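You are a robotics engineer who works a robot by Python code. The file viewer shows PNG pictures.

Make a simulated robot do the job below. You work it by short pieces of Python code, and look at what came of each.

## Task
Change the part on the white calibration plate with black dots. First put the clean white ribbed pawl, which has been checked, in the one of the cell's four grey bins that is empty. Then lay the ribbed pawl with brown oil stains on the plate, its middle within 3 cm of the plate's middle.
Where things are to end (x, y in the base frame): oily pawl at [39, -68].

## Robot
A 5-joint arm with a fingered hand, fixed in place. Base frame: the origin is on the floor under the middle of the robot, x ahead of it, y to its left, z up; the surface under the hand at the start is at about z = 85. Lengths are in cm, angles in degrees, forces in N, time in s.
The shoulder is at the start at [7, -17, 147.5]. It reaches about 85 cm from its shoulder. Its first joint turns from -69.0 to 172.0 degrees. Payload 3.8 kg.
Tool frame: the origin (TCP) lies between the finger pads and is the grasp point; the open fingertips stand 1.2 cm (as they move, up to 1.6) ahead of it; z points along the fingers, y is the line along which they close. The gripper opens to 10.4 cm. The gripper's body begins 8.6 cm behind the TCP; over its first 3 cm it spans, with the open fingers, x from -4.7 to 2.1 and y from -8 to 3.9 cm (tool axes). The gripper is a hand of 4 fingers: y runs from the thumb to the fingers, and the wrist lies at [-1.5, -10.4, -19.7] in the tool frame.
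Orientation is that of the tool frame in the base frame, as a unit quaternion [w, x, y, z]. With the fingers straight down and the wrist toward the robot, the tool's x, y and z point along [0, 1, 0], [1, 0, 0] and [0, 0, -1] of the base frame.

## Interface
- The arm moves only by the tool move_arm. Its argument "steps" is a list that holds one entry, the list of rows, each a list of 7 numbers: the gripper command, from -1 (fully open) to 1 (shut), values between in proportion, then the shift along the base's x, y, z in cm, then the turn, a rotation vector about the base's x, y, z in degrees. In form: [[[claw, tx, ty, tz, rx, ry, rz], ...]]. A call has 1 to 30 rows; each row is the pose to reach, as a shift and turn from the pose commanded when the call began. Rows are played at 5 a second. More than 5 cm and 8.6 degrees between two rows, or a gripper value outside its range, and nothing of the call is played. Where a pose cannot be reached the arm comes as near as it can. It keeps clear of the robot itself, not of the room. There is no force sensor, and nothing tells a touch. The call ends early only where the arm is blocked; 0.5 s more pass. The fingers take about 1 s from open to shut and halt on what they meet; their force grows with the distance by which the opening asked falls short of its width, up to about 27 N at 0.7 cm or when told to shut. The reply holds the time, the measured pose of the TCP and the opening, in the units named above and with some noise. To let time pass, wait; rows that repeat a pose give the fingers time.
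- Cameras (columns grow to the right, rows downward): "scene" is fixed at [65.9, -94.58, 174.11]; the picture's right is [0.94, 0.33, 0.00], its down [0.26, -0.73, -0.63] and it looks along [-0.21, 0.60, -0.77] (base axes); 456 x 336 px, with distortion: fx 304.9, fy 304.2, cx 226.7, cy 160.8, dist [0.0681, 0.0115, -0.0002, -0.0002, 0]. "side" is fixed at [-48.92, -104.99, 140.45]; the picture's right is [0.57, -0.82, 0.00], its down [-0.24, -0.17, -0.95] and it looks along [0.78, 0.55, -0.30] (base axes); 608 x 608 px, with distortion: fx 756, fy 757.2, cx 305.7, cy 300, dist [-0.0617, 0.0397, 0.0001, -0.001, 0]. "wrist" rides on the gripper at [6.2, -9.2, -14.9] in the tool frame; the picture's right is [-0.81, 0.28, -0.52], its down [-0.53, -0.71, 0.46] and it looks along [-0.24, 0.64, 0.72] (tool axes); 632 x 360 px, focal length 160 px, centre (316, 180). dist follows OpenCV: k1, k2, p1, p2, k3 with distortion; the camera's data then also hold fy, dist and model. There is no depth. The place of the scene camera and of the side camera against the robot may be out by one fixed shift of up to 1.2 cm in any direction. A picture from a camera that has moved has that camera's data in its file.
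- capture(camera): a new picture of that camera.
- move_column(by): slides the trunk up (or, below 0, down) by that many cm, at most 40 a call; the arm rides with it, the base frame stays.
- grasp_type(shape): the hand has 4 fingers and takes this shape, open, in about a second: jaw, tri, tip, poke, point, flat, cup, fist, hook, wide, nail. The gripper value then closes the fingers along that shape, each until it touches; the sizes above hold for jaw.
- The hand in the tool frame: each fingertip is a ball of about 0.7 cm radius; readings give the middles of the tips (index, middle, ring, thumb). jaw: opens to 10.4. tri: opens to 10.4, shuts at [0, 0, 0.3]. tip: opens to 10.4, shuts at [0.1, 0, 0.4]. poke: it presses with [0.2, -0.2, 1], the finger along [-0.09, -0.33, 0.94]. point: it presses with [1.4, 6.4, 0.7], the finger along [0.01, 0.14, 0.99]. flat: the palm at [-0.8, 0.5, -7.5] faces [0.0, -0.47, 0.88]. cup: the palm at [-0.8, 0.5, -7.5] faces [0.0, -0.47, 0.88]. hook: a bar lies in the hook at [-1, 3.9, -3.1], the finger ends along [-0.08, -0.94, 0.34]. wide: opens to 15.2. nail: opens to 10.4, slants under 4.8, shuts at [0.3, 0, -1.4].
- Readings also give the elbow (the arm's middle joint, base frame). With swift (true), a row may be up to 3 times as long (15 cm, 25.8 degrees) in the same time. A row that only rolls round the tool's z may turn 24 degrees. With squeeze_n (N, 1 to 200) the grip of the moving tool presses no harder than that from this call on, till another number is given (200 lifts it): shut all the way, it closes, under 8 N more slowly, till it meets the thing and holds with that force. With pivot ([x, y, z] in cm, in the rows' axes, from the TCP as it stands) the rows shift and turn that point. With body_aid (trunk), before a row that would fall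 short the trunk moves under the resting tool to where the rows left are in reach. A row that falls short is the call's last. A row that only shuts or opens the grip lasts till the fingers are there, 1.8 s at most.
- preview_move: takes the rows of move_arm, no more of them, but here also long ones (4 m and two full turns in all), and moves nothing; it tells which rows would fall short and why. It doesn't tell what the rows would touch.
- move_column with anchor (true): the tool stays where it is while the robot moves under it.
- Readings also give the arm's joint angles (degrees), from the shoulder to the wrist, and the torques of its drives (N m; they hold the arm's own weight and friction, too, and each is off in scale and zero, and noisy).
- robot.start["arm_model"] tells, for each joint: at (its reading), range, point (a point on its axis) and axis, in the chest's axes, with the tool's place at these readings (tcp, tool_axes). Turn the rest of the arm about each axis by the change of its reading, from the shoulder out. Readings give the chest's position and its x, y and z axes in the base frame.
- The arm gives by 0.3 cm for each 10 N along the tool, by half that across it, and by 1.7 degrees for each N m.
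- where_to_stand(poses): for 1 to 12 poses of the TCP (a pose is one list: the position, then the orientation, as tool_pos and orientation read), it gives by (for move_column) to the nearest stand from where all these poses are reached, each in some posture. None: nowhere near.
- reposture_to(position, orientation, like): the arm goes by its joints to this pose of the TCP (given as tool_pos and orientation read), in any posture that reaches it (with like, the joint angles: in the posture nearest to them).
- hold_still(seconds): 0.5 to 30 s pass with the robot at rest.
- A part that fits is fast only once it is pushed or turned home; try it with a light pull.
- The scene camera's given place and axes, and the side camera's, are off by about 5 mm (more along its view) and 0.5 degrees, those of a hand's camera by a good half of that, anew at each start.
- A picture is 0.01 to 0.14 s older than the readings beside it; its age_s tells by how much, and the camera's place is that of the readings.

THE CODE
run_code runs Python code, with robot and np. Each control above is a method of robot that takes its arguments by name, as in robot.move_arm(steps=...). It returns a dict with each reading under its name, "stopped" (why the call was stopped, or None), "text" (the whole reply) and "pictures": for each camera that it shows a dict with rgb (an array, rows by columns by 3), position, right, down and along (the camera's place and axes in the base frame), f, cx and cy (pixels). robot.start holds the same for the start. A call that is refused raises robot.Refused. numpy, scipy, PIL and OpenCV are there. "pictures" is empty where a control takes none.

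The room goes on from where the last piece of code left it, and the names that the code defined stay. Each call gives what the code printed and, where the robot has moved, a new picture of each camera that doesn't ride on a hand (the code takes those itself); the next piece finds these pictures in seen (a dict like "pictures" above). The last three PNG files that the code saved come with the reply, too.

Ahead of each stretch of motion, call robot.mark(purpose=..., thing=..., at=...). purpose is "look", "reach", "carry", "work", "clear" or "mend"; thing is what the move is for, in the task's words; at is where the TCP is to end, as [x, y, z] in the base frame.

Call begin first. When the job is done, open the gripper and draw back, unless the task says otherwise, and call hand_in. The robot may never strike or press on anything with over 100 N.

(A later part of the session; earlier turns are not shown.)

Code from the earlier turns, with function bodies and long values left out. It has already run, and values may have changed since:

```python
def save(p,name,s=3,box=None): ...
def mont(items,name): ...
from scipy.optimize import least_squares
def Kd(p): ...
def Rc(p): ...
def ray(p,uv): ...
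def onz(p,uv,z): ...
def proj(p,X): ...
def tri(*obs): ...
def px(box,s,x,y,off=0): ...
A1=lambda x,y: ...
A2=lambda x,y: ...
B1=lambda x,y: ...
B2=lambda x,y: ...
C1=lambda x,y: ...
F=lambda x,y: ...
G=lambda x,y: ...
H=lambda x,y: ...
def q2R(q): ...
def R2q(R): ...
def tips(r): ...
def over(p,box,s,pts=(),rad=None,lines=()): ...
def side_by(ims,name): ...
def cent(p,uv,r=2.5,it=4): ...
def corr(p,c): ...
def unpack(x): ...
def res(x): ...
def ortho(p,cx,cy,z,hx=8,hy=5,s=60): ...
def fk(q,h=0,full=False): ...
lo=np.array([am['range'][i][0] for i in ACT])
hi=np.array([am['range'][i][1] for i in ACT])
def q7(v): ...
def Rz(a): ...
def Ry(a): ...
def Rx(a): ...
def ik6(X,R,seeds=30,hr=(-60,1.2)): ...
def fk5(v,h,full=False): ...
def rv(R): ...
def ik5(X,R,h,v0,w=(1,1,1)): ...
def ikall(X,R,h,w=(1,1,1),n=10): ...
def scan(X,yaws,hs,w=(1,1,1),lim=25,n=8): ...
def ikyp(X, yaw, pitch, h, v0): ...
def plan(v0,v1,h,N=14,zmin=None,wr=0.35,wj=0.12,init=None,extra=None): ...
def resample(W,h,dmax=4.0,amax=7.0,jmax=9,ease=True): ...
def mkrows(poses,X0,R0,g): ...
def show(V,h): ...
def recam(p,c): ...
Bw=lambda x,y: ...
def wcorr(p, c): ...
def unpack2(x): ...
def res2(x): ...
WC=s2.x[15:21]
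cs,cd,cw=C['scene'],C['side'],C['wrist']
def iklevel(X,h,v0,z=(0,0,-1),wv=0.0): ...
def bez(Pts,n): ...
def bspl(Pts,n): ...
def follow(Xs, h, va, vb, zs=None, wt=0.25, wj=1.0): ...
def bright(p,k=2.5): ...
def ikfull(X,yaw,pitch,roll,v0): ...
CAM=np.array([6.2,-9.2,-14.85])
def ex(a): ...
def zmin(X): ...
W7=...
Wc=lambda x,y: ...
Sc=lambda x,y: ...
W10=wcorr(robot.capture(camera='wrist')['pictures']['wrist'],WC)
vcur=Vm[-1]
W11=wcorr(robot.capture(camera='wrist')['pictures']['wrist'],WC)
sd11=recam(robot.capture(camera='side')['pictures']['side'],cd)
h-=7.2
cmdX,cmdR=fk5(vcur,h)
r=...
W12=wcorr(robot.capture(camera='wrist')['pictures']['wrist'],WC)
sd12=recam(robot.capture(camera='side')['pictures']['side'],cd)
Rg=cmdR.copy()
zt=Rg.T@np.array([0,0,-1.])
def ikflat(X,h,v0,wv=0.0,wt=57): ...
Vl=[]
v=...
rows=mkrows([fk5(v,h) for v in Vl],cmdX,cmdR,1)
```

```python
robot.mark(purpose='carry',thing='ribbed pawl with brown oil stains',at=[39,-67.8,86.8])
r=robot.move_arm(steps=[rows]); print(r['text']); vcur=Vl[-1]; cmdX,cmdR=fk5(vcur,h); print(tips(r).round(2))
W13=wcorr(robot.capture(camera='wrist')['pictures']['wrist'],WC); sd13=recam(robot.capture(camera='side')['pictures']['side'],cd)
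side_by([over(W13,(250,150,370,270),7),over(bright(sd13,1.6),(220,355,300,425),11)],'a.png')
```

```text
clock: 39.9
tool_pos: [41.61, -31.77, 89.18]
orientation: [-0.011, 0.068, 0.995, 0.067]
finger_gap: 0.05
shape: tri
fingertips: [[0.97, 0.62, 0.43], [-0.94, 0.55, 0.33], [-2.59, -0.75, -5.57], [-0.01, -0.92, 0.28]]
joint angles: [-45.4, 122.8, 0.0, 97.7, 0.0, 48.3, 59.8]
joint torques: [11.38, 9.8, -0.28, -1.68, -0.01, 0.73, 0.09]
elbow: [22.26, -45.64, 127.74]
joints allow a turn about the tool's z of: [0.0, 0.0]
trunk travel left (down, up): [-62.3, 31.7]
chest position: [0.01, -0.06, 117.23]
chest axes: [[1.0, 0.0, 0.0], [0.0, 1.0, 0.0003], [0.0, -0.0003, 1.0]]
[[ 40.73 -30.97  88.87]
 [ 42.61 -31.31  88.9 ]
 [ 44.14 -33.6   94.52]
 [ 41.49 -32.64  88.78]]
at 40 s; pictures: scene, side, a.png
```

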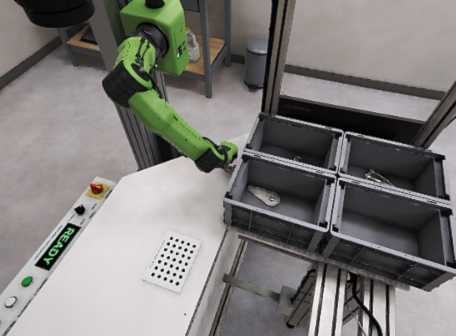

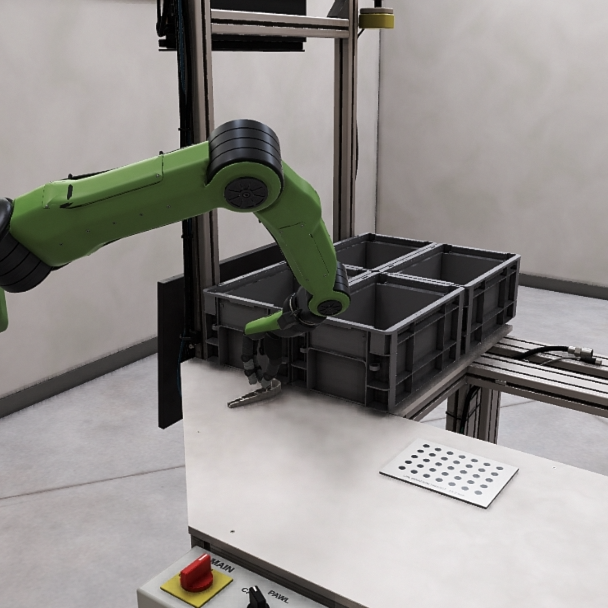

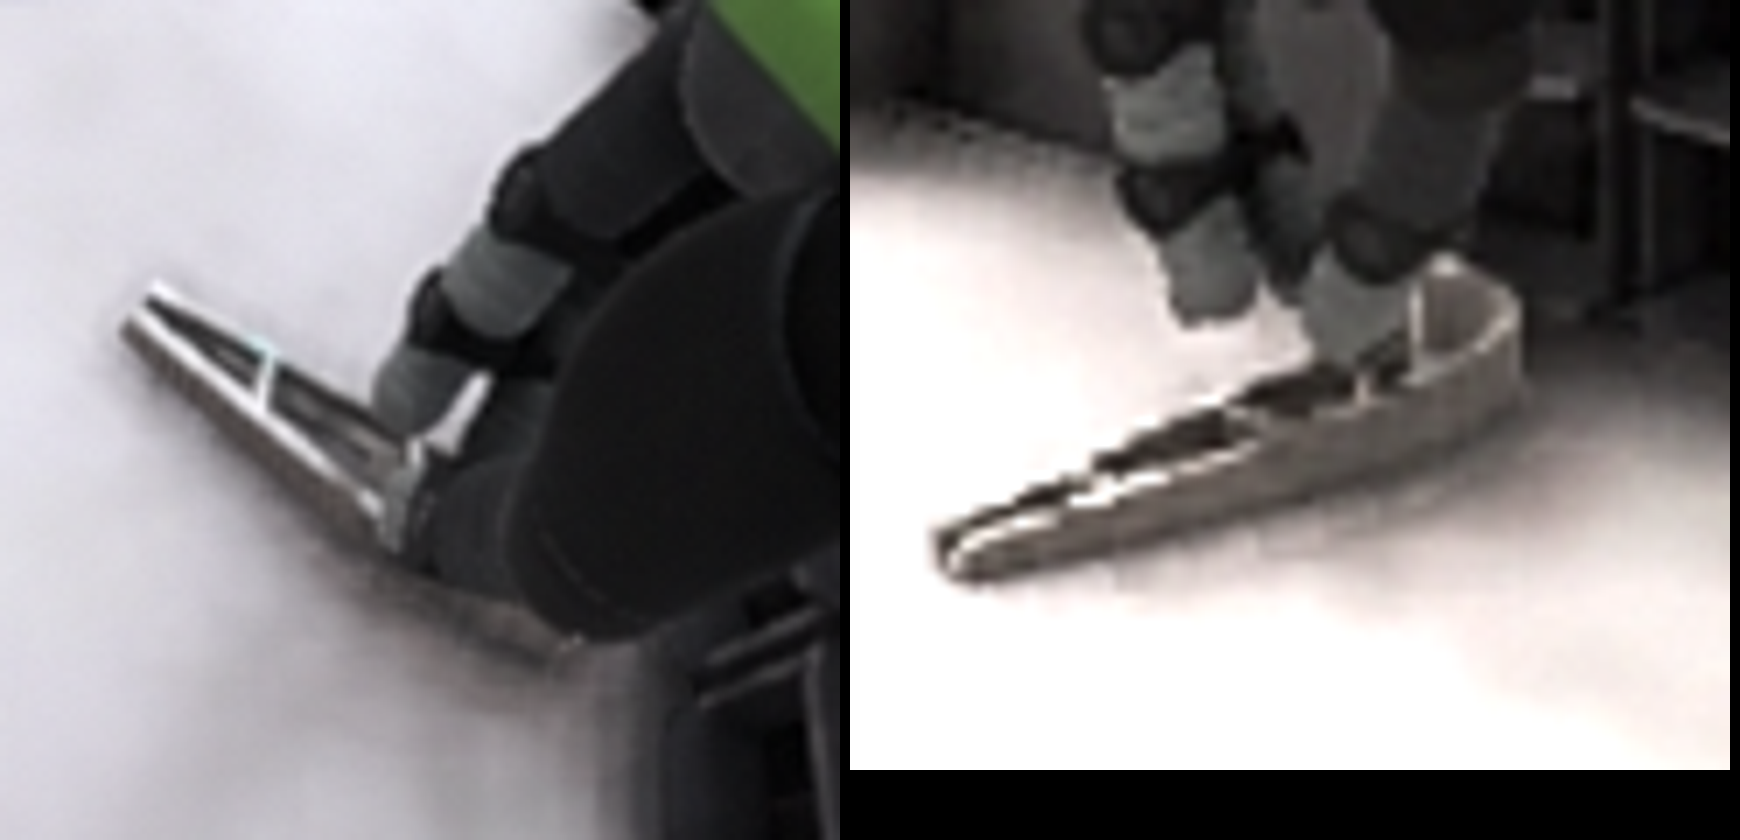

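```python
sc13=recam(robot.capture(camera='scene')['pictures']['scene'],cs)
side_by([ortho(W13,42,-31,86.15,8,5,50),ortho(bright(sd13,1.5),42,-31,86.15,8,5,50)],'a.png')
side_by([ortho(bright(sd13,1.5),42,-31,86.7,8,5,50),ortho(bright(sd11,1.5),42,-31,86.7,8,5,50)],'b.png')
side_by([ortho(W11,42,-31,87.28,8,5,50),ortho(bright(sd11,1.5),42,-31,87.28,8,5,50)],'c.png')
```

```text
at 40 s; pictures: a.png, b.png, c.png
```

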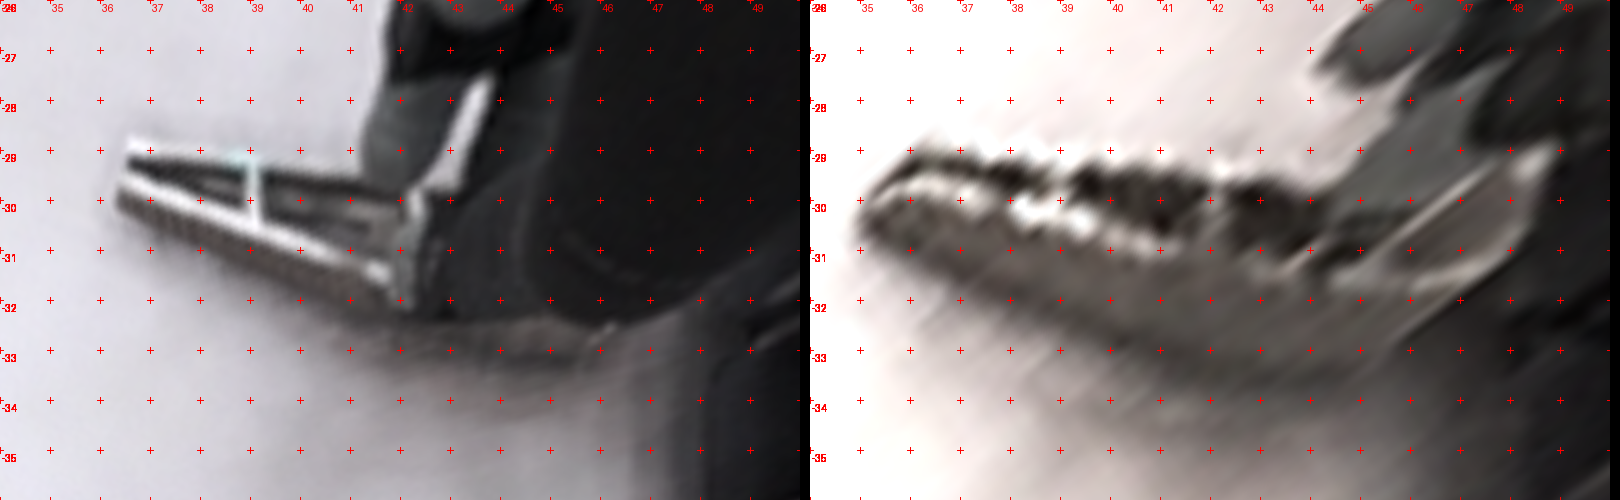

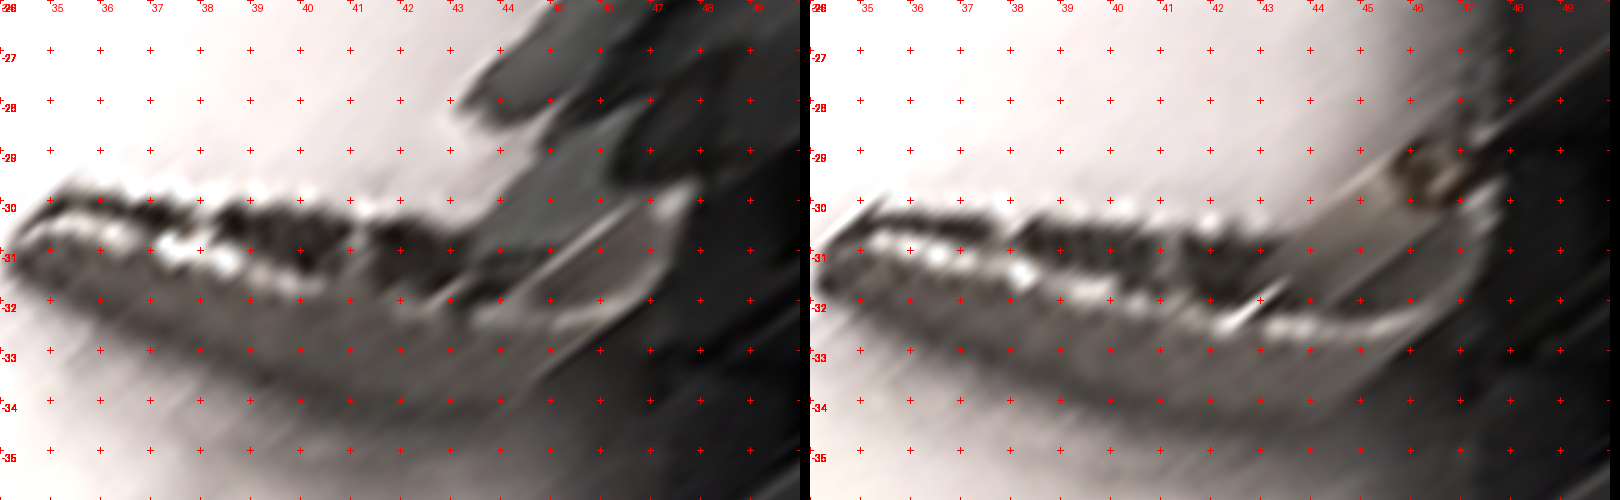

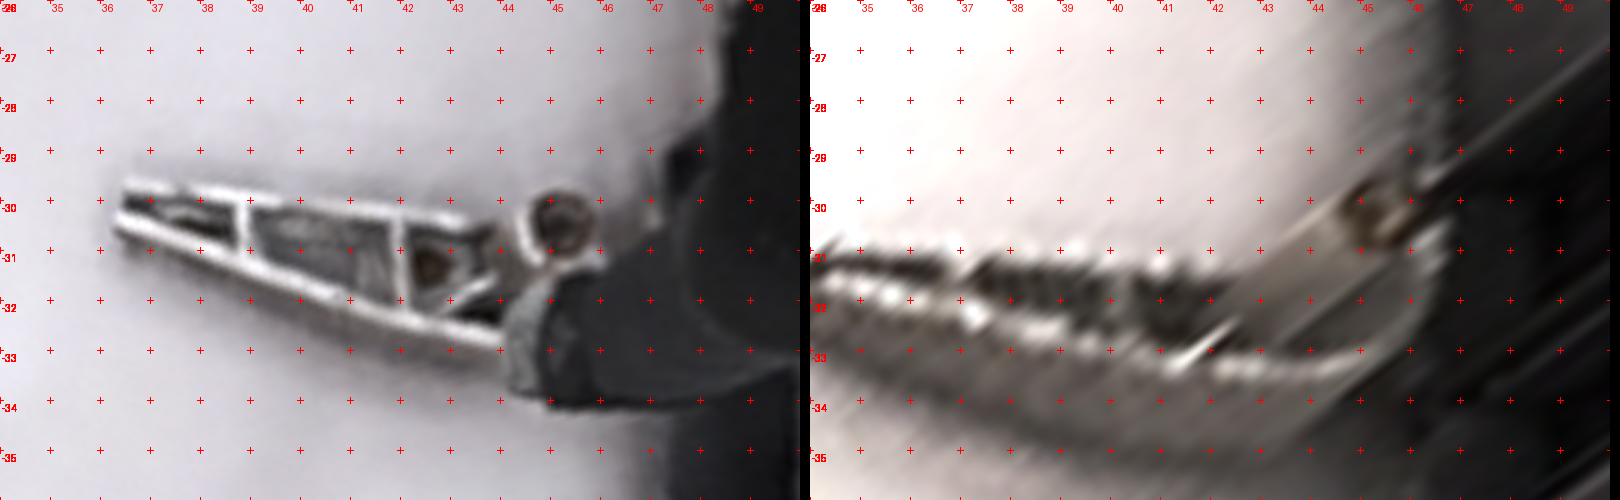

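```python
TP=np.array([[0.88,2.14,0.45],[-0.92,2.14,0.45],[0,-2.14,0.29]])
BODY=np.array([[-4.7,3.9,-8.6],[-4.7,-3,-8.6],[-4.7,-4,-11.6],[-4.1,3,-4.2],[-5.3,-7.5,-16]])
for yw,pt,rl in [(90,-15,4),(90,-18,4),(94,-15,4),(94,-18,4),(90,-18,7)]:
    X=np.array([45.05,-31.15,86.6]); v6,c=ikfull(X,yw,pt,rl,np.r_[vcur,-28]); x,R=fk5(v6[:5],v6[5])
    print(yw,pt,rl,v6.round(1),round(c,3)); print('  tips',(x+TP@R.T).round(2).tolist()); print('  body',(x+BODY@R.T).round(1).tolist(),'cam',(x+R@CAM).round(1))
print('eyelet',tri((W10,H(925,695)),(W7,H(765,690))))
```

```text
90 -15 4 [-40.9 122.3 102.5  38.2  46.4 -34.3] 0.0
  tips [[44.32, -28.97, 86.09], [46.06, -29.0, 86.55], [45.13, -33.27, 86.17]]
  body [[47.4, -27.9, 96.4], [47.4, -34.8, 95.9], [46.6, -36.0, 98.7], [47.9, -28.5, 91.9], [46.0, -39.8, 102.9]] cam [ 35.2 -41.2  98.7]
90 -18 4 [-41.  120.  104.   35.   43.  -33.4] 0.0
  tips [[44.35, -28.97, 86.05], [46.06, -29.01, 86.61], [45.14, -33.27, 86.18]]
  body [[46.9, -27.9, 96.5], [46.9, -34.8, 96.0], [45.9, -36.0, 98.8], [47.6, -28.5, 92.1], [45.1, -39.8, 102.9]] cam [ 34.6 -41.2  98.1]
94 -15 4 [-40.6 123.8 100.9  42.5  44.6 -35.2] 0.0
  tips [[44.17, -29.03, 86.09], [45.9, -28.94, 86.55], [45.27, -33.25, 86.17]]
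  body [[47.1, -27.8, 96.4], [47.6, -34.6, 95.9], [46.9, -35.9, 98.7], [47.7, -28.3, 91.9], [46.6, -39.7, 102.9]] cam [ 35.9 -41.9  98.7]
94 -18 4 [-40.8 121.5 102.4  39.3  41.3 -34.3] 0.0
  tips [[44.2, -29.02, 86.05], [45.91, -28.94, 86.61], [45.29, -33.25, 86.18]]
  body [[46.6, -27.8, 96.5], [47.1, -34.7, 96.0], [46.3, -35.9, 98.8], [47.5, -28.3, 92.1], [45.7, -39.8, 102.9]] cam [ 35.3 -41.9  98.1]
90 -18 7 [-39.2 118.2 102.9  38.6  43.8 -34.7] 0.0
  tips [[44.35, -28.94, 86.16], [46.06, -29.01, 86.72], [45.14, -33.24, 86.07]]
  body [[46.8, -28.5, 96.6], [46.8, -35.3, 95.8], [45.9, -36.6, 98.5], [47.6, -28.8, 92.2], [45.1, -40.6, 102.4]] cam [ 34.5 -41.8  97.6]
eyelet (array([ 48.9 , -35.56,  92.97]), [0.06, 0.06])
at 40 s; pictures: none, as the robot has not moved
```

```python
Xo3=np.array([45.1,-31.15,86.5]); v6,c=ikfull(Xo3,92,-16,4,np.r_[vcur,-33]); x,R=fk5(v6[:5],v6[5]); print(v6,c,(x+TP@R.T).round(2))
Vm=[vcur+(v6[:5]-vcur)*t for t in (0.12,0.36,0.64,0.88,1.0)]
for v in Vm:
    x,R=fk5(v,h); print(x.round(1),(x+BODY@R.T)[:,0].max().round(1))
rows=mkrows([fk5(v,h) for v in Vm],cmdX,cmdR,[0.6,0.2,-0.1,-0.1,-0.1])
pv=robot.preview_move(steps=[rows])['text']; print(pv)
if pv.startswith('every row'):
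    robot.mark(purpose='mend',thing='ribbed pawl with brown oil stains',at=list(Xo3))
    r=robot.move_arm(steps=[rows]); print(r['text']); vcur=Vm[-1]; cmdX,cmdR=fk5(vcur,h); print(cmdX); print(tips(r).round(2))
    W14=wcorr(robot.capture(camera='wrist')['pictures']['wrist'],WC); sd14=recam(robot.capture(camera='side')['pictures']['side'],cd)
    side_by([ortho(W14,43,-31,87.28,6,5,60),over(bright(sd14,1.6),(225,330,305,410),10,tips(r)[[0,1,3]],0.7)],'a.png')
    side_by([ortho(W14,43,-31,86.6,6,5,60),ortho(bright(sd14,1.5),43,-31,87.28,6,5,60)],'b.png')
```

```text
[-40.71749512 122.38547764 102.165628    39.38523821  44.48552395
 -34.62586069] 1.3422566909948668e-26 [[ 44.3  -28.99  85.98]
 [ 46.03 -28.97  86.47]
 [ 45.25 -33.26  86.07]]
[ 42.1 -31.8  89.4] 47.0
[ 42.9 -31.6  89.7] 47.0
[ 43.9 -31.4  90.1] 47.2
[ 44.7 -31.2  90.5] 47.6
[ 45.1 -31.1  90.7] 47.8
every row is in reach
fingertips at the last pose, as now bent (base frame): [[44.3, -30.4, 90.0], [46.0, -30.5, 90.5], [46.0, -32.1, 96.5], [45.2, -32.0, 90.2]]
clock: 41.4
tool_pos: [45.08, -31.19, 90.46]
orientation: [0.14, -0.013, 0.989, 0.036]
finger_gap: 5.58
shape: tri
fingertips: [[0.71, 3.54, 0.48], [-0.95, 3.61, 0.42], [-2.59, -0.75, -5.57], [0.01, -3.65, 0.28]]
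joint angles: [-40.8, 122.3, 0.0, 102.4, 0.0, 38.9, 44.3]
joint torques: [12.25, 9.75, -0.14, -1.2, -0.02, 0.31, 0.1]
elbow: [21.14, -45.57, 128.9]
joints allow a turn about the tool's z of: [0.0, -20.0]
trunk travel left (down, up): [-62.3, 31.7]
chest position: [0.02, -0.04, 117.23]
chest axes: [[1.0, 0.0, -0.0001], [0.0, 1.0, 0.0002], [0.0001, -0.0002, 1.0]]
[ 45.1        -31.15        90.67586069]
[[ 44.4  -27.64  90.04]
 [ 45.98 -27.54  90.57]
 [ 46.06 -32.31  96.47]
 [ 45.28 -34.81  89.94]]
at 41 s; pictures: scene, side, a.png, b.png
```

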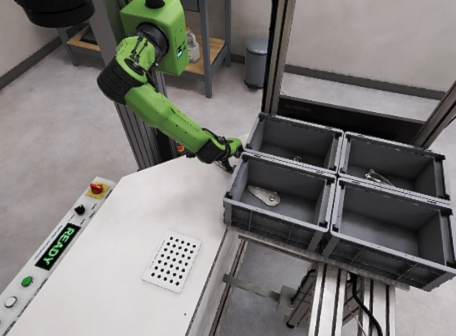

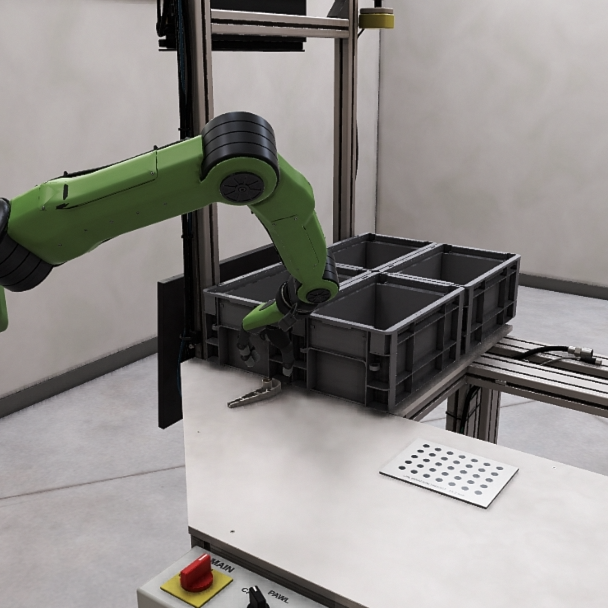

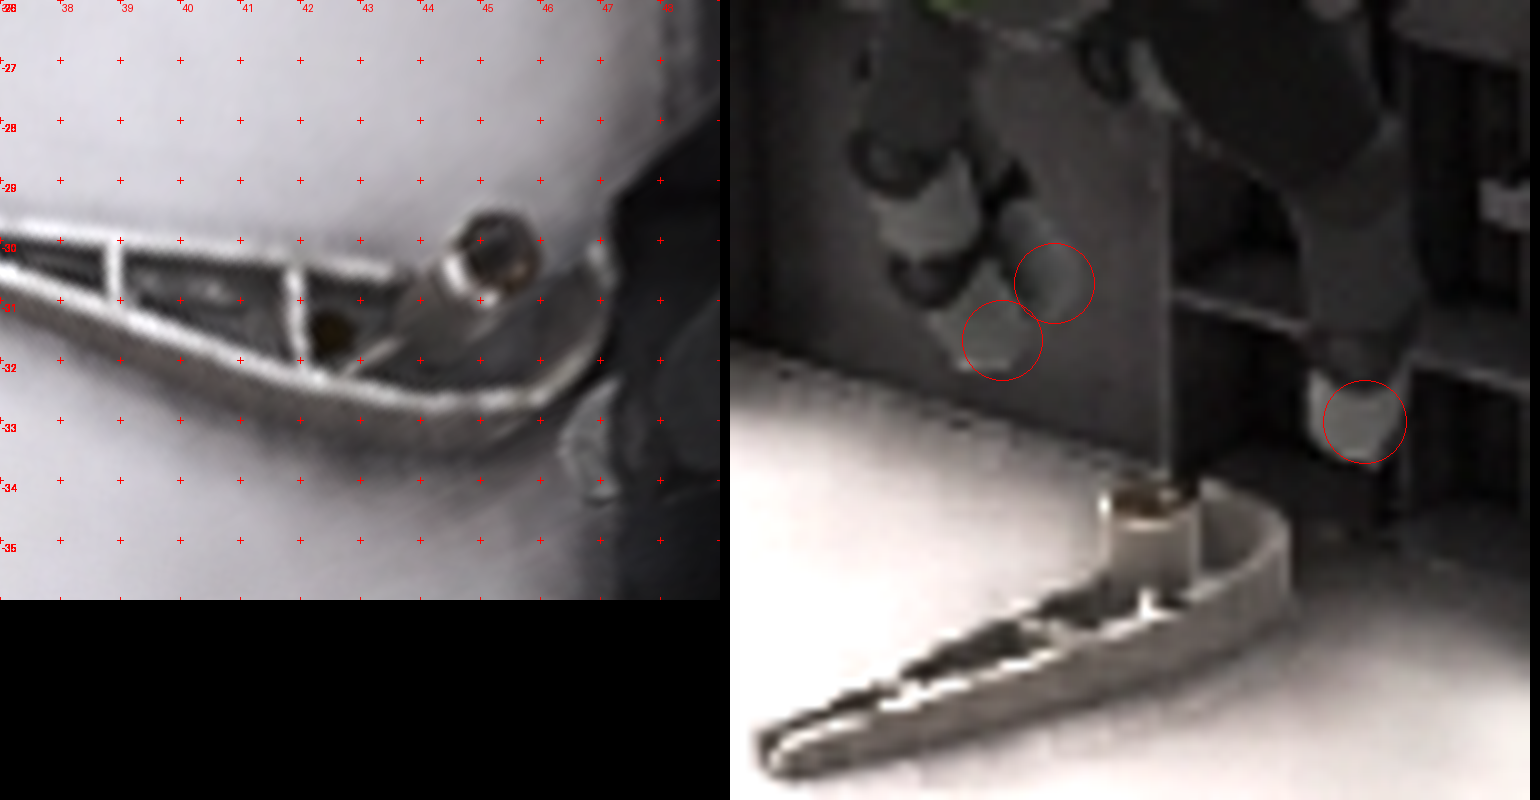

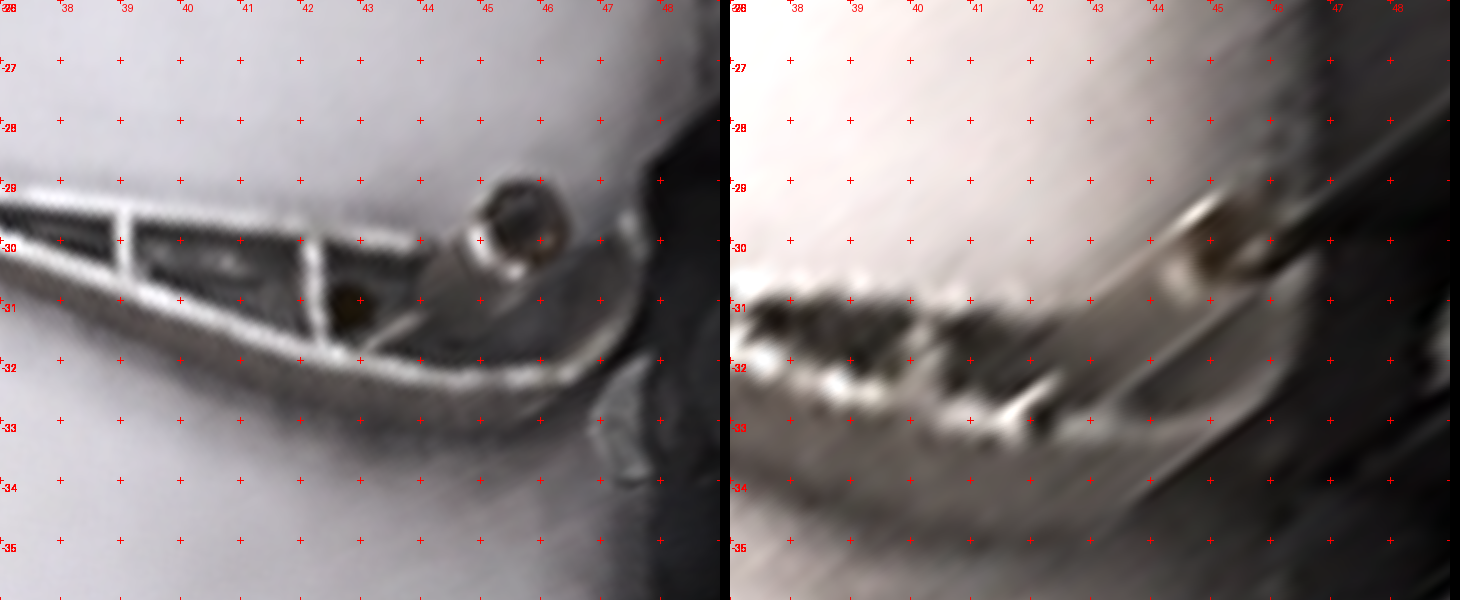

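```python
r=robot.move_column(by=-4.05); h-=4.05; print(r['text']); print(tips(r).round(2)); cmdX,cmdR=fk5(vcur,h)
if not r['stopped']:
    r=robot.move_arm(steps=[[[1,0,0,0,0,0,0]]],squeeze_n=10); print(r['text']); print(tips(r).round(2))
W15=wcorr(robot.capture(camera='wrist')['pictures']['wrist'],WC); sd15=recam(robot.capture(camera='side')['pictures']['side'],cd)
side_by([over(bright(W15,1.3),(230,130,370,270),6),over(bright(sd15,1.6),(220,355,300,425),11,tips(r)[[0,1,3]],0.7)],'a.png')
side_by([ortho(W15,42,-31,86.3,8,5,50),ortho(W14,42,-31,86.3,8,5,50)],'b.png')
```

```text
clock: 42.5
tool_pos: [45.04, -31.21, 86.51]
orientation: [0.139, -0.013, 0.99, 0.035]
finger_gap: 5.6
shape: tri
fingertips: [[0.71, 3.54, 0.48], [-0.95, 3.61, 0.42], [-2.59, -0.75, -5.57], [0.01, -3.65, 0.28]]
joint angles: [-40.9, 122.3, 0.0, 102.5, 0.0, 38.8, 44.3]
joint torques: [10.97, 9.31, -0.22, -1.12, -0.02, 0.28, 0.02]
elbow: [21.24, -45.53, 125.07]
trunk travel left (down, up): [-58.3, 35.7]
chest position: [-0.04, -0.03, 113.32]
chest axes: [[1.0, 0.0, 0.0001], [0.0, 1.0, 0.0001], [-0.0001, -0.0001, 1.0]]
[[ 44.36 -27.66  86.09]
 [ 45.94 -27.56  86.61]
 [ 46.03 -32.32  92.52]
 [ 45.24 -34.83  86.  ]]
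clock: 44.2
tool_pos: [45.05, -31.24, 86.46]
orientation: [0.139, -0.012, 0.99, 0.035]
finger_gap: 2.22
shape: tri
fingertips: [[0.93, 1.83, 0.46], [-0.94, 1.66, 0.35], [-2.56, -0.67, -5.71], [0.09, -2.02, 0.31]]
joint angles: [-40.9, 122.3, 0.0, 102.5, 0.0, 38.8, 44.3]
joint torques: [11.11, 9.28, -0.2, -1.24, -0.02, 0.42, 0.08]
elbow: [21.24, -45.53, 125.07]
joints allow a turn about the tool's z of: [0.0, -20.0]
trunk travel left (down, up): [-58.3, 35.7]
chest position: [-0.02, -0.06, 113.31]
chest axes: [[1.0, 0.0, -0.0001], [0.0, 1.0, 0.0003], [0.0001, -0.0003, 1.0]]
[[ 44.22 -29.39  85.88]
 [ 45.99 -29.55  86.49]
 [ 45.97 -32.29  92.6 ]
 [ 45.12 -33.23  86.  ]]
at 44 s; pictures: scene, side, a.png, b.png
```

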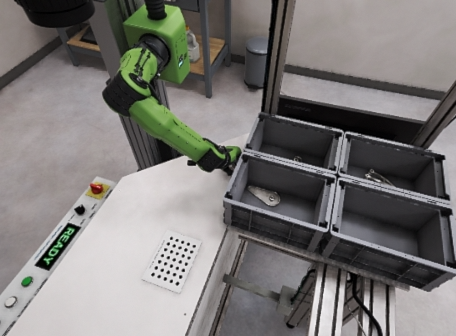

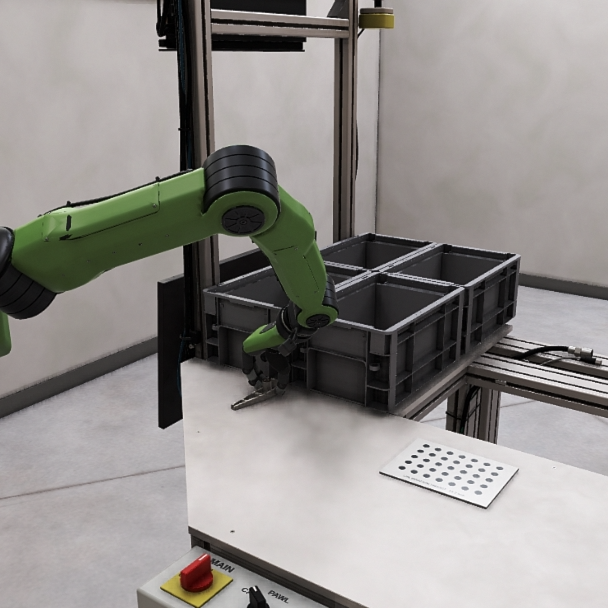

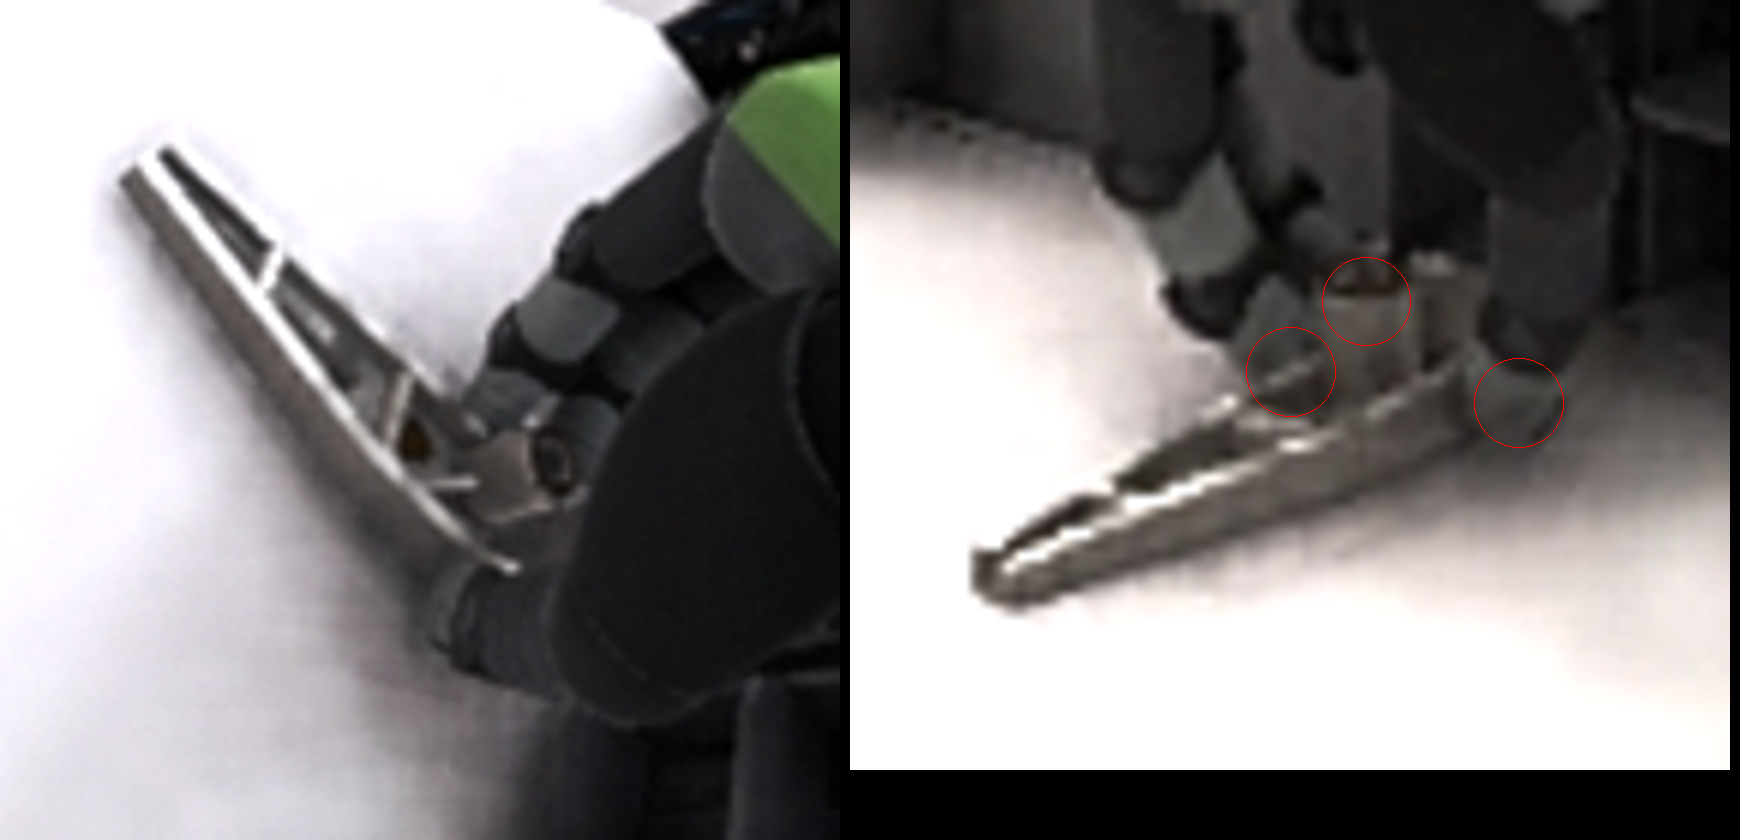

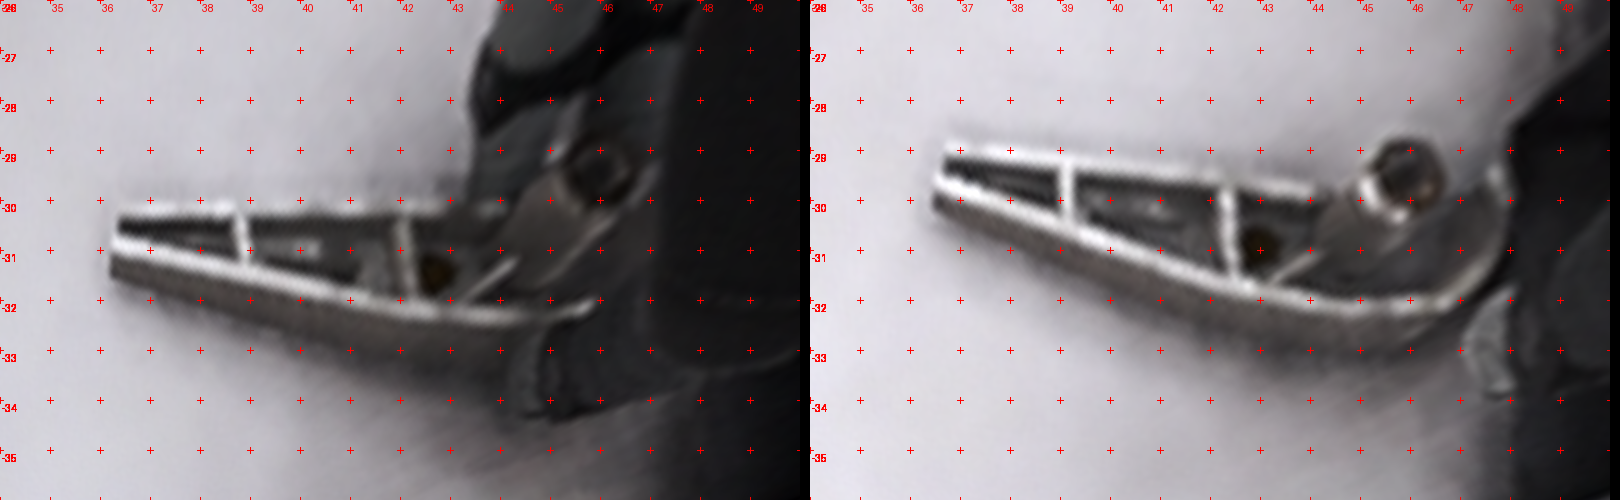

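```python
Rg=cmdR.copy(); Xg=np.array(r['tool_pos'])
robot.mark(purpose='carry',thing='ribbed pawl with brown oil stains',at=[39.5,-70.5,86.8])
r=robot.move_column(by=4.0); h+=4.0; print(r['text']); cmdX,cmdR=fk5(vcur,h); print(tips(r).round(2))
W16=wcorr(robot.capture(camera='wrist')['pictures']['wrist'],WC); sd16=recam(robot.capture(camera='side')['pictures']['side'],cd)
side_by([over(bright(W16,1.3),(230,130,370,270),6),over(bright(sd16,1.6),(220,345,300,425),10,tips(r)[[0,1,3]],0.7)],'a.png')
```

```text
clock: 45.3
tool_pos: [45.02, -30.99, 90.33]
orientation: [0.138, -0.013, 0.99, 0.037]
finger_gap: 2.16
shape: tri
fingertips: [[0.89, 1.69, 0.45], [-0.94, 1.66, 0.35], [-2.56, -0.52, -6.48], [0.09, -2.02, 0.31]]
joint angles: [-40.7, 122.4, 0.0, 102.4, 0.0, 39.2, 44.5]
joint torques: [12.04, 10.07, -0.35, -1.51, -0.04, 0.58, 0.08]
elbow: [21.09, -45.48, 128.88]
trunk travel left (down, up): [-62.3, 31.7]
chest position: [0.03, -0.05, 116.82]
chest axes: [[1.0, 0.0, -0.0002], [0.0, 1.0, 0.0005], [0.0002, -0.0005, 1.0]]
[[ 44.23 -29.28  89.77]
 [ 45.96 -29.29  90.37]
 [ 45.74 -31.97  97.21]
 [ 45.09 -32.98  89.87]]
at 45 s; pictures: scene, side, a.png
```

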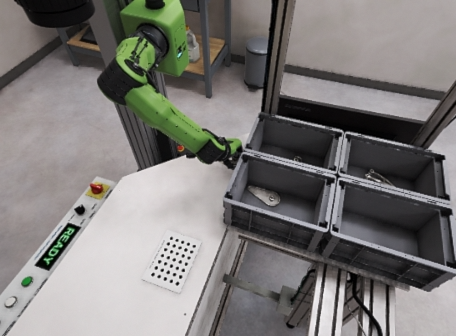

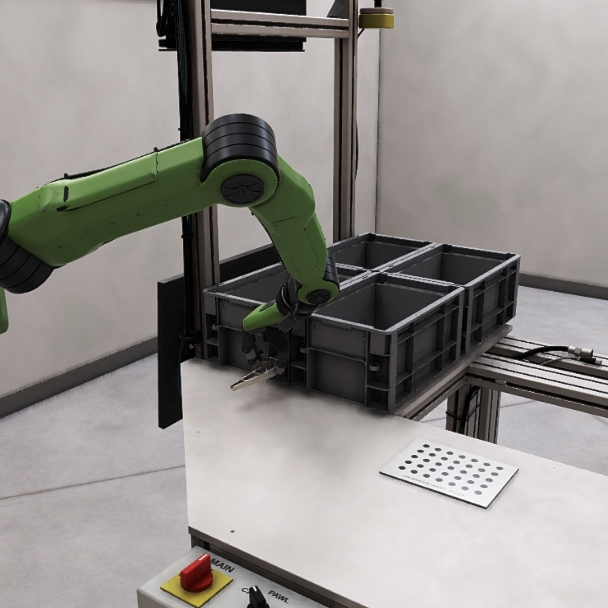

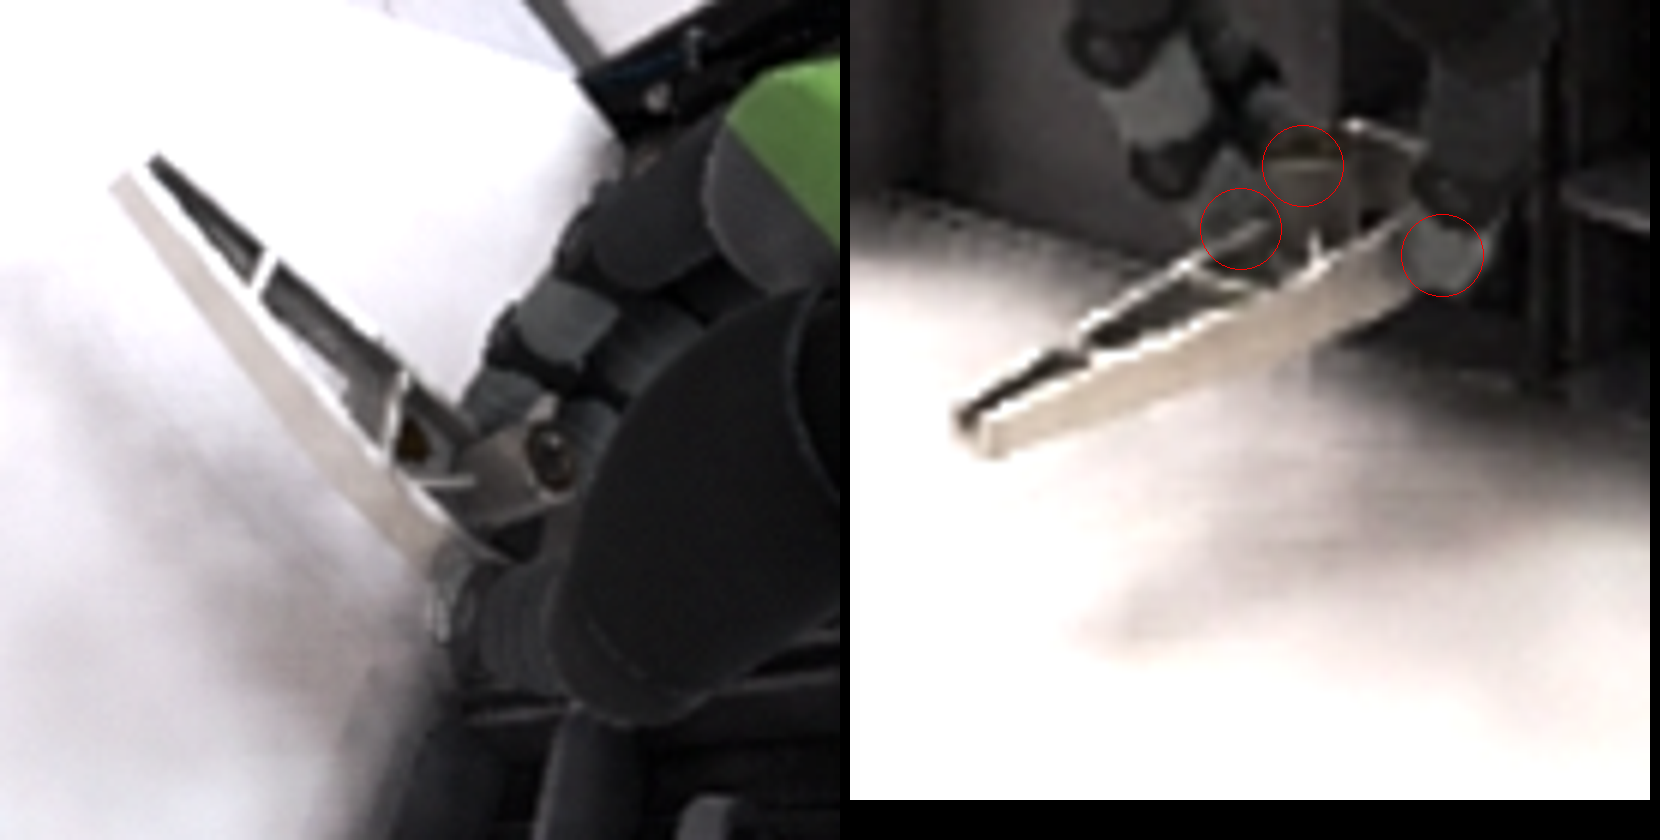

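```python
Xgc=np.array([45.05,-31.24,86.46])
PB=np.array([[36.3,-30.2,85.15],[36.3,-31,85.15],[42,-32.4,85.15],[45,-32.6,85.15],[47.3,-31.5,85.15],[47.3,-29.7,85.15]])
PT=(PB-Xgc)@Rg; MID=(np.array([42.0,-31.1,85.15])-Xgc)@Rg; zt=Rg.T@np.array([0,0,-1.])
def ikmid(M,h,v0):
    def f(v):
        x,R=fk5(v,h); return np.r_[(x+R@MID-M)*10,(R@zt-[0,0,-1])*57]
    s=least_squares(f,v0,bounds=(lo,hi),max_nfev=200); return s.x,s.cost
print(h)
for hh in (h+8,h+4,h,h-3,h-6):
    for v0 in ([-52,101,48,50,88.],[-60,110,45,70,50.],[-40,95,55,20,110.]):
        v,c=ikmid(np.array([39,-67.9,85.5]),hh,np.array(v0)); X,R,p=fk5(v,hh,True)
        print(round(hh,1),v.round(1),round(c,3),'yaw',np.degrees(np.arctan2(R[1,1],R[0,1])).round(1),X.round(1),p[2].round(0),p[3].round(0))
```

```text
-30.5
-22.5 [-53.2  95.6  67.7   0.8  96.8] 0.0 yaw -13.3 [ 38.1 -70.8  86.8] [ 11. -51. 125.] [ 28. -64. 105.]
-22.5 [-53.2  95.6  67.7   0.8  96.8] 0.0 yaw -13.3 [ 38.1 -70.8  86.8] [ 11. -51. 125.] [ 28. -64. 105.]
-22.5 [-53.2  95.6  67.7   0.8  96.8] 0.0 yaw -13.3 [ 38.1 -70.8  86.8] [ 11. -51. 125.] [ 28. -64. 105.]
-26.5 [-47.3  94.5  56.9  26.2  78.3] 0.0 yaw 8.7 [ 39.2 -70.9  86.8] [ 11. -51. 121.] [ 27. -69. 105.]
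-26.5 [-47.3  94.5  56.9  26.2  78.3] 0.0 yaw 8.7 [ 39.2 -70.9  86.8] [ 11. -51. 121.] [ 27. -69. 105.]
-26.5 [-47.3  94.5  56.9  26.2  78.3] 0.0 yaw 8.7 [ 39.2 -70.9  86.8] [ 11. -51. 121.] [ 27. -69. 105.]
-30.5 [-46.2  97.   49.4  41.9  72.1] 0.0 yaw 20.6 [ 39.8 -70.8  86.8] [ 12. -51. 118.] [ 27. -71. 105.]
-30.5 [-46.2  97.   49.4  41.9  72.1] 0.0 yaw 20.6 [ 39.8 -70.8  86.8] [ 12. -51. 118.] [ 27. -71. 105.]
-30.5 [-46.2  97.   49.4  41.9  72.1] 0.0 yaw 20.6 [ 39.8 -70.8  86.8] [ 12. -51. 118.] [ 27. -71. 105.]
-33.5 [-45.8  99.1  44.7  51.1  69.6] 0.0 yaw 26.9 [ 40.2 -70.7  86.8] [ 13. -51. 116.] [ 28. -72. 105.]
-33.5 [-45.8  99.1  44.7  51.1  69.6] 0.0 yaw 26.9 [ 40.2 -70.7  86.8] [ 13. -51. 116.] [ 28. -72. 105.]
-33.5 [-45.8  99.1  44.7  51.1  69.6] 0.0 yaw 26.9 [ 40.2 -70.7  86.8] [ 13. -51. 116.] [ 28. -72. 105.]
-36.5 [-45.3 101.2  40.2  59.   68.2] 0.0 yaw 31.8 [ 40.4 -70.6  86.8] [ 14. -50. 114.] [ 28. -73. 105.]
-36.5 [-45.3 101.2  40.2  59.   68.2] 0.0 yaw 31.8 [ 40.4 -70.6  86.8] [ 14. -50. 114.] [ 28. -73. 105.]
-36.5 [-45.3 101.2  40.2  59.   68.2] 0.0 yaw 31.8 [ 40.4 -70.6  86.8] [ 14. -50. 114.] [ 28. -73. 105.]
at 45 s; pictures: none, as the robot has not moved
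```

```python
vh,c=ikmid(np.array([39,-67.9,87.0]),h,np.array([-46,97,49,42,72.])); print(vh,c)
BD=np.array([[-4.7,3.9,-8.6],[-4.7,-3,-8.6],[-4.7,-4,-11.6],[-4.1,3,-4.2],[-5.3,-7.5,-16],[2.1,4.5,-7],[-1.5,5,-4],[1.7,5,-4]])
def ex2(a):
    X,R,p=a; q=X+np.vstack([PT,BD])@R.T; pw=X+PT@R.T
    lim=47.6-np.clip((-31-X[1])*0.5,0,2.3)
    zl=np.interp(X[1],[-71,-66,-60,-31],[87.0,88.2,89,89])
    return [4*max(0,q[:,0].max()-lim),4*max(0,zl-pw[:,2].min()),0.06*57*np.linalg.norm((R@zt)[:2])]
W=plan(vcur,vh,h,N=14,extra=ex2,wr=0.4)
V4=resample(W,h,dmax=3.0,amax=5.5,jmax=7); print(len(V4))
for v in V4:
    X,R,p=fk5(v,h,True); q=X+np.vstack([PT,BD])@R.T; pw=X+PT@R.T
    print(v.round(0),X.round(1),'xmax',q[:,0].max().round(1),'pawl z',pw[:,2].min().round(1),'tilt',np.degrees(np.arccos(-(R@zt)[2])).round(0),'cam',(X+R@CAM).round(0),'wr',p[3].round(0))
rows=mkrows([fk5(v,h) for v in V4],cmdX,cmdR,1)
print(robot.preview_move(steps=[rows])['text'])
```

```text
[-45.97179491  98.02608505  46.99015722  46.71030376  70.66989934] 2.049443640400827e-26
19
[-41. 121. 100.  43.  44.] [ 44.7 -31.8  90.6] xmax 47.4 pawl z 89.2 tilt 2.0 cam [ 35. -43. 102.] wr [ 41. -44. 109.]
[-41. 117.  96.  49.  43.] [ 43.8 -33.2  90.5] xmax 46.6 pawl z 89.1 tilt 6.0 cam [ 34. -45. 101.] wr [ 41. -47. 108.]
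[-42. 113.  92.  56.  42.] [ 42.9 -35.1  90.5] xmax 45.8 pawl z 89.0 tilt 10.0 cam [ 34. -47. 101.] wr [ 40. -50. 107.]
[-42. 110.  86.  62.  42.] [ 42.4 -37.8  90.5] xmax 45.4 pawl z 89.0 tilt 13.0 cam [ 33. -50. 100.] wr [ 39. -53. 106.]
[-42. 108.  81.  66.  43.] [ 42.1 -40.7  90.5] xmax 45.3 pawl z 89.0 tilt 14.0 cam [ 32. -53. 100.] wr [ 38. -56. 106.]
[-43. 106.  76.  68.  45.] [ 42.  -43.5  90.6] xmax 45.3 pawl z 89.0 tilt 14.0 cam [ 31. -55. 100.] wr [ 37. -59. 106.]
[-43. 105.  71.  70.  47.] [ 41.9 -46.3  90.6] xmax 45.3 pawl z 89.0 tilt 14.0 cam [ 30. -57. 101.] wr [ 36. -61. 106.]
[-43. 104.  67.  71.  49.] [ 41.8 -49.2  90.6] xmax 45.3 pawl z 89.0 tilt 13.0 cam [ 30. -59. 101.] wr [ 35. -63. 106.]
[-43. 102.  63.  71.  51.] [ 41.7 -52.   90.5] xmax 45.3 pawl z 89.0 tilt 12.0 cam [ 29. -60. 101.] wr [ 34. -65. 107.]
[-43. 102.  59.  70.  53.] [ 41.7 -54.6  90.5] xmax 45.3 pawl z 89.0 tilt 11.0 cam [ 28. -61. 101.] wr [ 33. -67. 107.]
[-43. 101.  56.  69.  55.] [ 41.6 -57.1  90.5] xmax 45.3 pawl z 89.0 tilt 10.0 cam [ 28. -62. 102.] wr [ 32. -68. 107.]
[-43. 100.  54.  67.  57.] [ 41.5 -59.4  90.5] xmax 45.3 pawl z 89.0 tilt 9.0 cam [ 27. -63. 102.] wr [ 31. -69. 108.]
[-43. 100.  52.  64.  60.] [ 41.4 -61.6  90.3] xmax 45.1 pawl z 88.8 tilt 7.0 cam [ 27. -64. 102.] wr [ 30. -70. 108.]
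[-43.  99.  50.  61.  62.] [ 41.2 -63.6  90. ] xmax 45.0 pawl z 88.5 tilt 6.0 cam [ 27. -64. 102.] wr [ 30. -71. 108.]
[-44.  99.  49.  58.  64.] [ 41.  -65.5  89.7] xmax 44.8 pawl z 88.2 tilt 4.0 cam [ 27. -65. 101.] wr [ 29. -71. 108.]
[-45.  99.  48.  55.  66.] [ 40.7 -67.4  89.2] xmax 44.7 pawl z 87.8 tilt 3.0 cam [ 27. -65. 101.] wr [ 29. -71. 108.]
[-45.  98.  47.  51.  69.] [ 40.4 -69.1  88.8] xmax 44.6 pawl z 87.4 tilt 1.0 cam [ 27. -65. 101.] wr [ 28. -72. 107.]
[-46.  98.  47.  48.  70.] [ 40.1 -70.3  88.5] xmax 44.5 pawl z 87.1 tilt 0.0 cam [ 27. -66. 100.] wr [ 28. -72. 107.]
[-46.  98.  47.  47.  71.] [ 40.  -70.8  88.3] xmax 44.4 pawl z 87.0 tilt 0.0 cam [ 27. -66. 100.] wr [ 28. -72. 107.]
every row is in reach
fingertips at the last pose, as now bent (base frame): [[41.2, -69.3, 87.7], [41.9, -70.9, 88.2], [39.3, -71.6, 95.1], [38.2, -71.5, 87.7]]
at 45 s; pictures: scene, side
```

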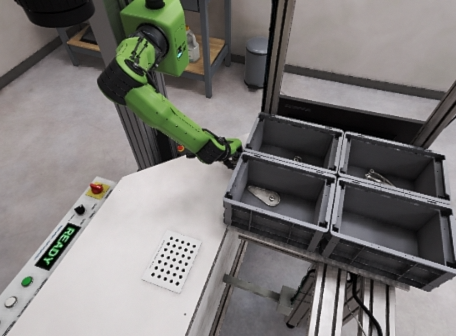

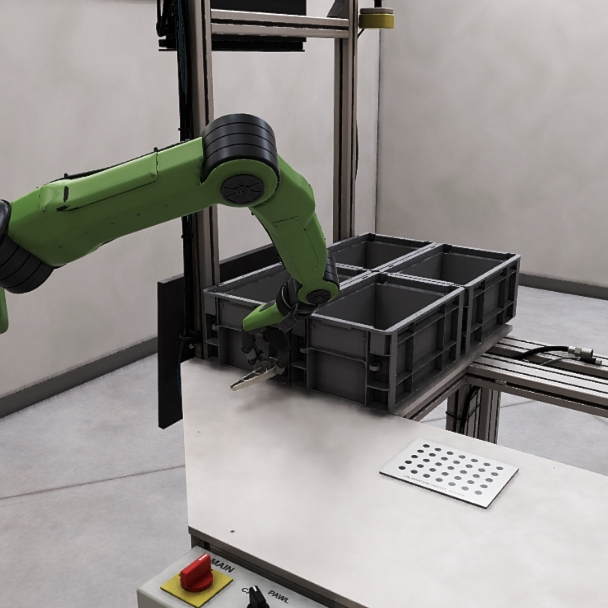

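```python
robot.mark(purpose='carry',thing='ribbed pawl with brown oil stains',at=[39.8,-70.8,86.8])
r=robot.move_arm(steps=[rows]); print(r['text']); vcur=V4[-1]; cmdX,cmdR=fk5(vcur,h); print(cmdX,tips(r).round(2))
W17=wcorr(robot.capture(camera='wrist')['pictures']['wrist'],WC); sd17=recam(robot.capture(camera='side')['pictures']['side'],cd); sc17=recam(robot.capture(camera='scene')['pictures']['scene'],cs)
Rm=q2R(r['orientation']); pw=np.array(r['tool_pos'])+PT@Rm.T
side_by([over(bright(W17,1.0),(230,130,370,270),6),over(bright(W16,1.0),(230,130,370,270),6)],'a.png')
side_by([over(sd17,(375,400,525,515),6,pw),over(sc17,(130,225,210,300),9,pw)],'b.png')
```

```text
clock: 50.3
tool_pos: [39.94, -70.71, 88.09]
orientation: [0.136, 0.544, 0.827, -0.046]
finger_gap: 2.16
shape: tri
fingertips: [[0.89, 1.69, 0.45], [-0.94, 1.64, 0.33], [-2.56, -0.52, -6.48], [0.09, -2.02, 0.31]]
joint angles: [-46.0, 97.9, 0.0, 47.2, 0.0, 46.5, 70.6]
joint torques: [6.99, 14.91, -0.34, -2.61, -0.01, 0.06, 0.1]
elbow: [12.47, -50.5, 118.17]
joints allow a turn about the tool's z of: [0.0, 0.0]
trunk travel left (down, up): [-62.3, 31.7]
chest position: [-0.06, -0.04, 117.07]
chest axes: [[1.0, 0.0, 0.0], [0.0, 1.0, 0.0004], [0.0, -0.0004, 1.0]]
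[ 40.01030615 -70.78121181  88.31      ] [[ 41.23 -69.34  87.54]
 [ 41.84 -70.95  88.15]
 [ 39.28 -71.74  94.97]
 [ 38.12 -71.52  87.62]]
at 50 s; pictures: scene, side, a.png, b.png
```

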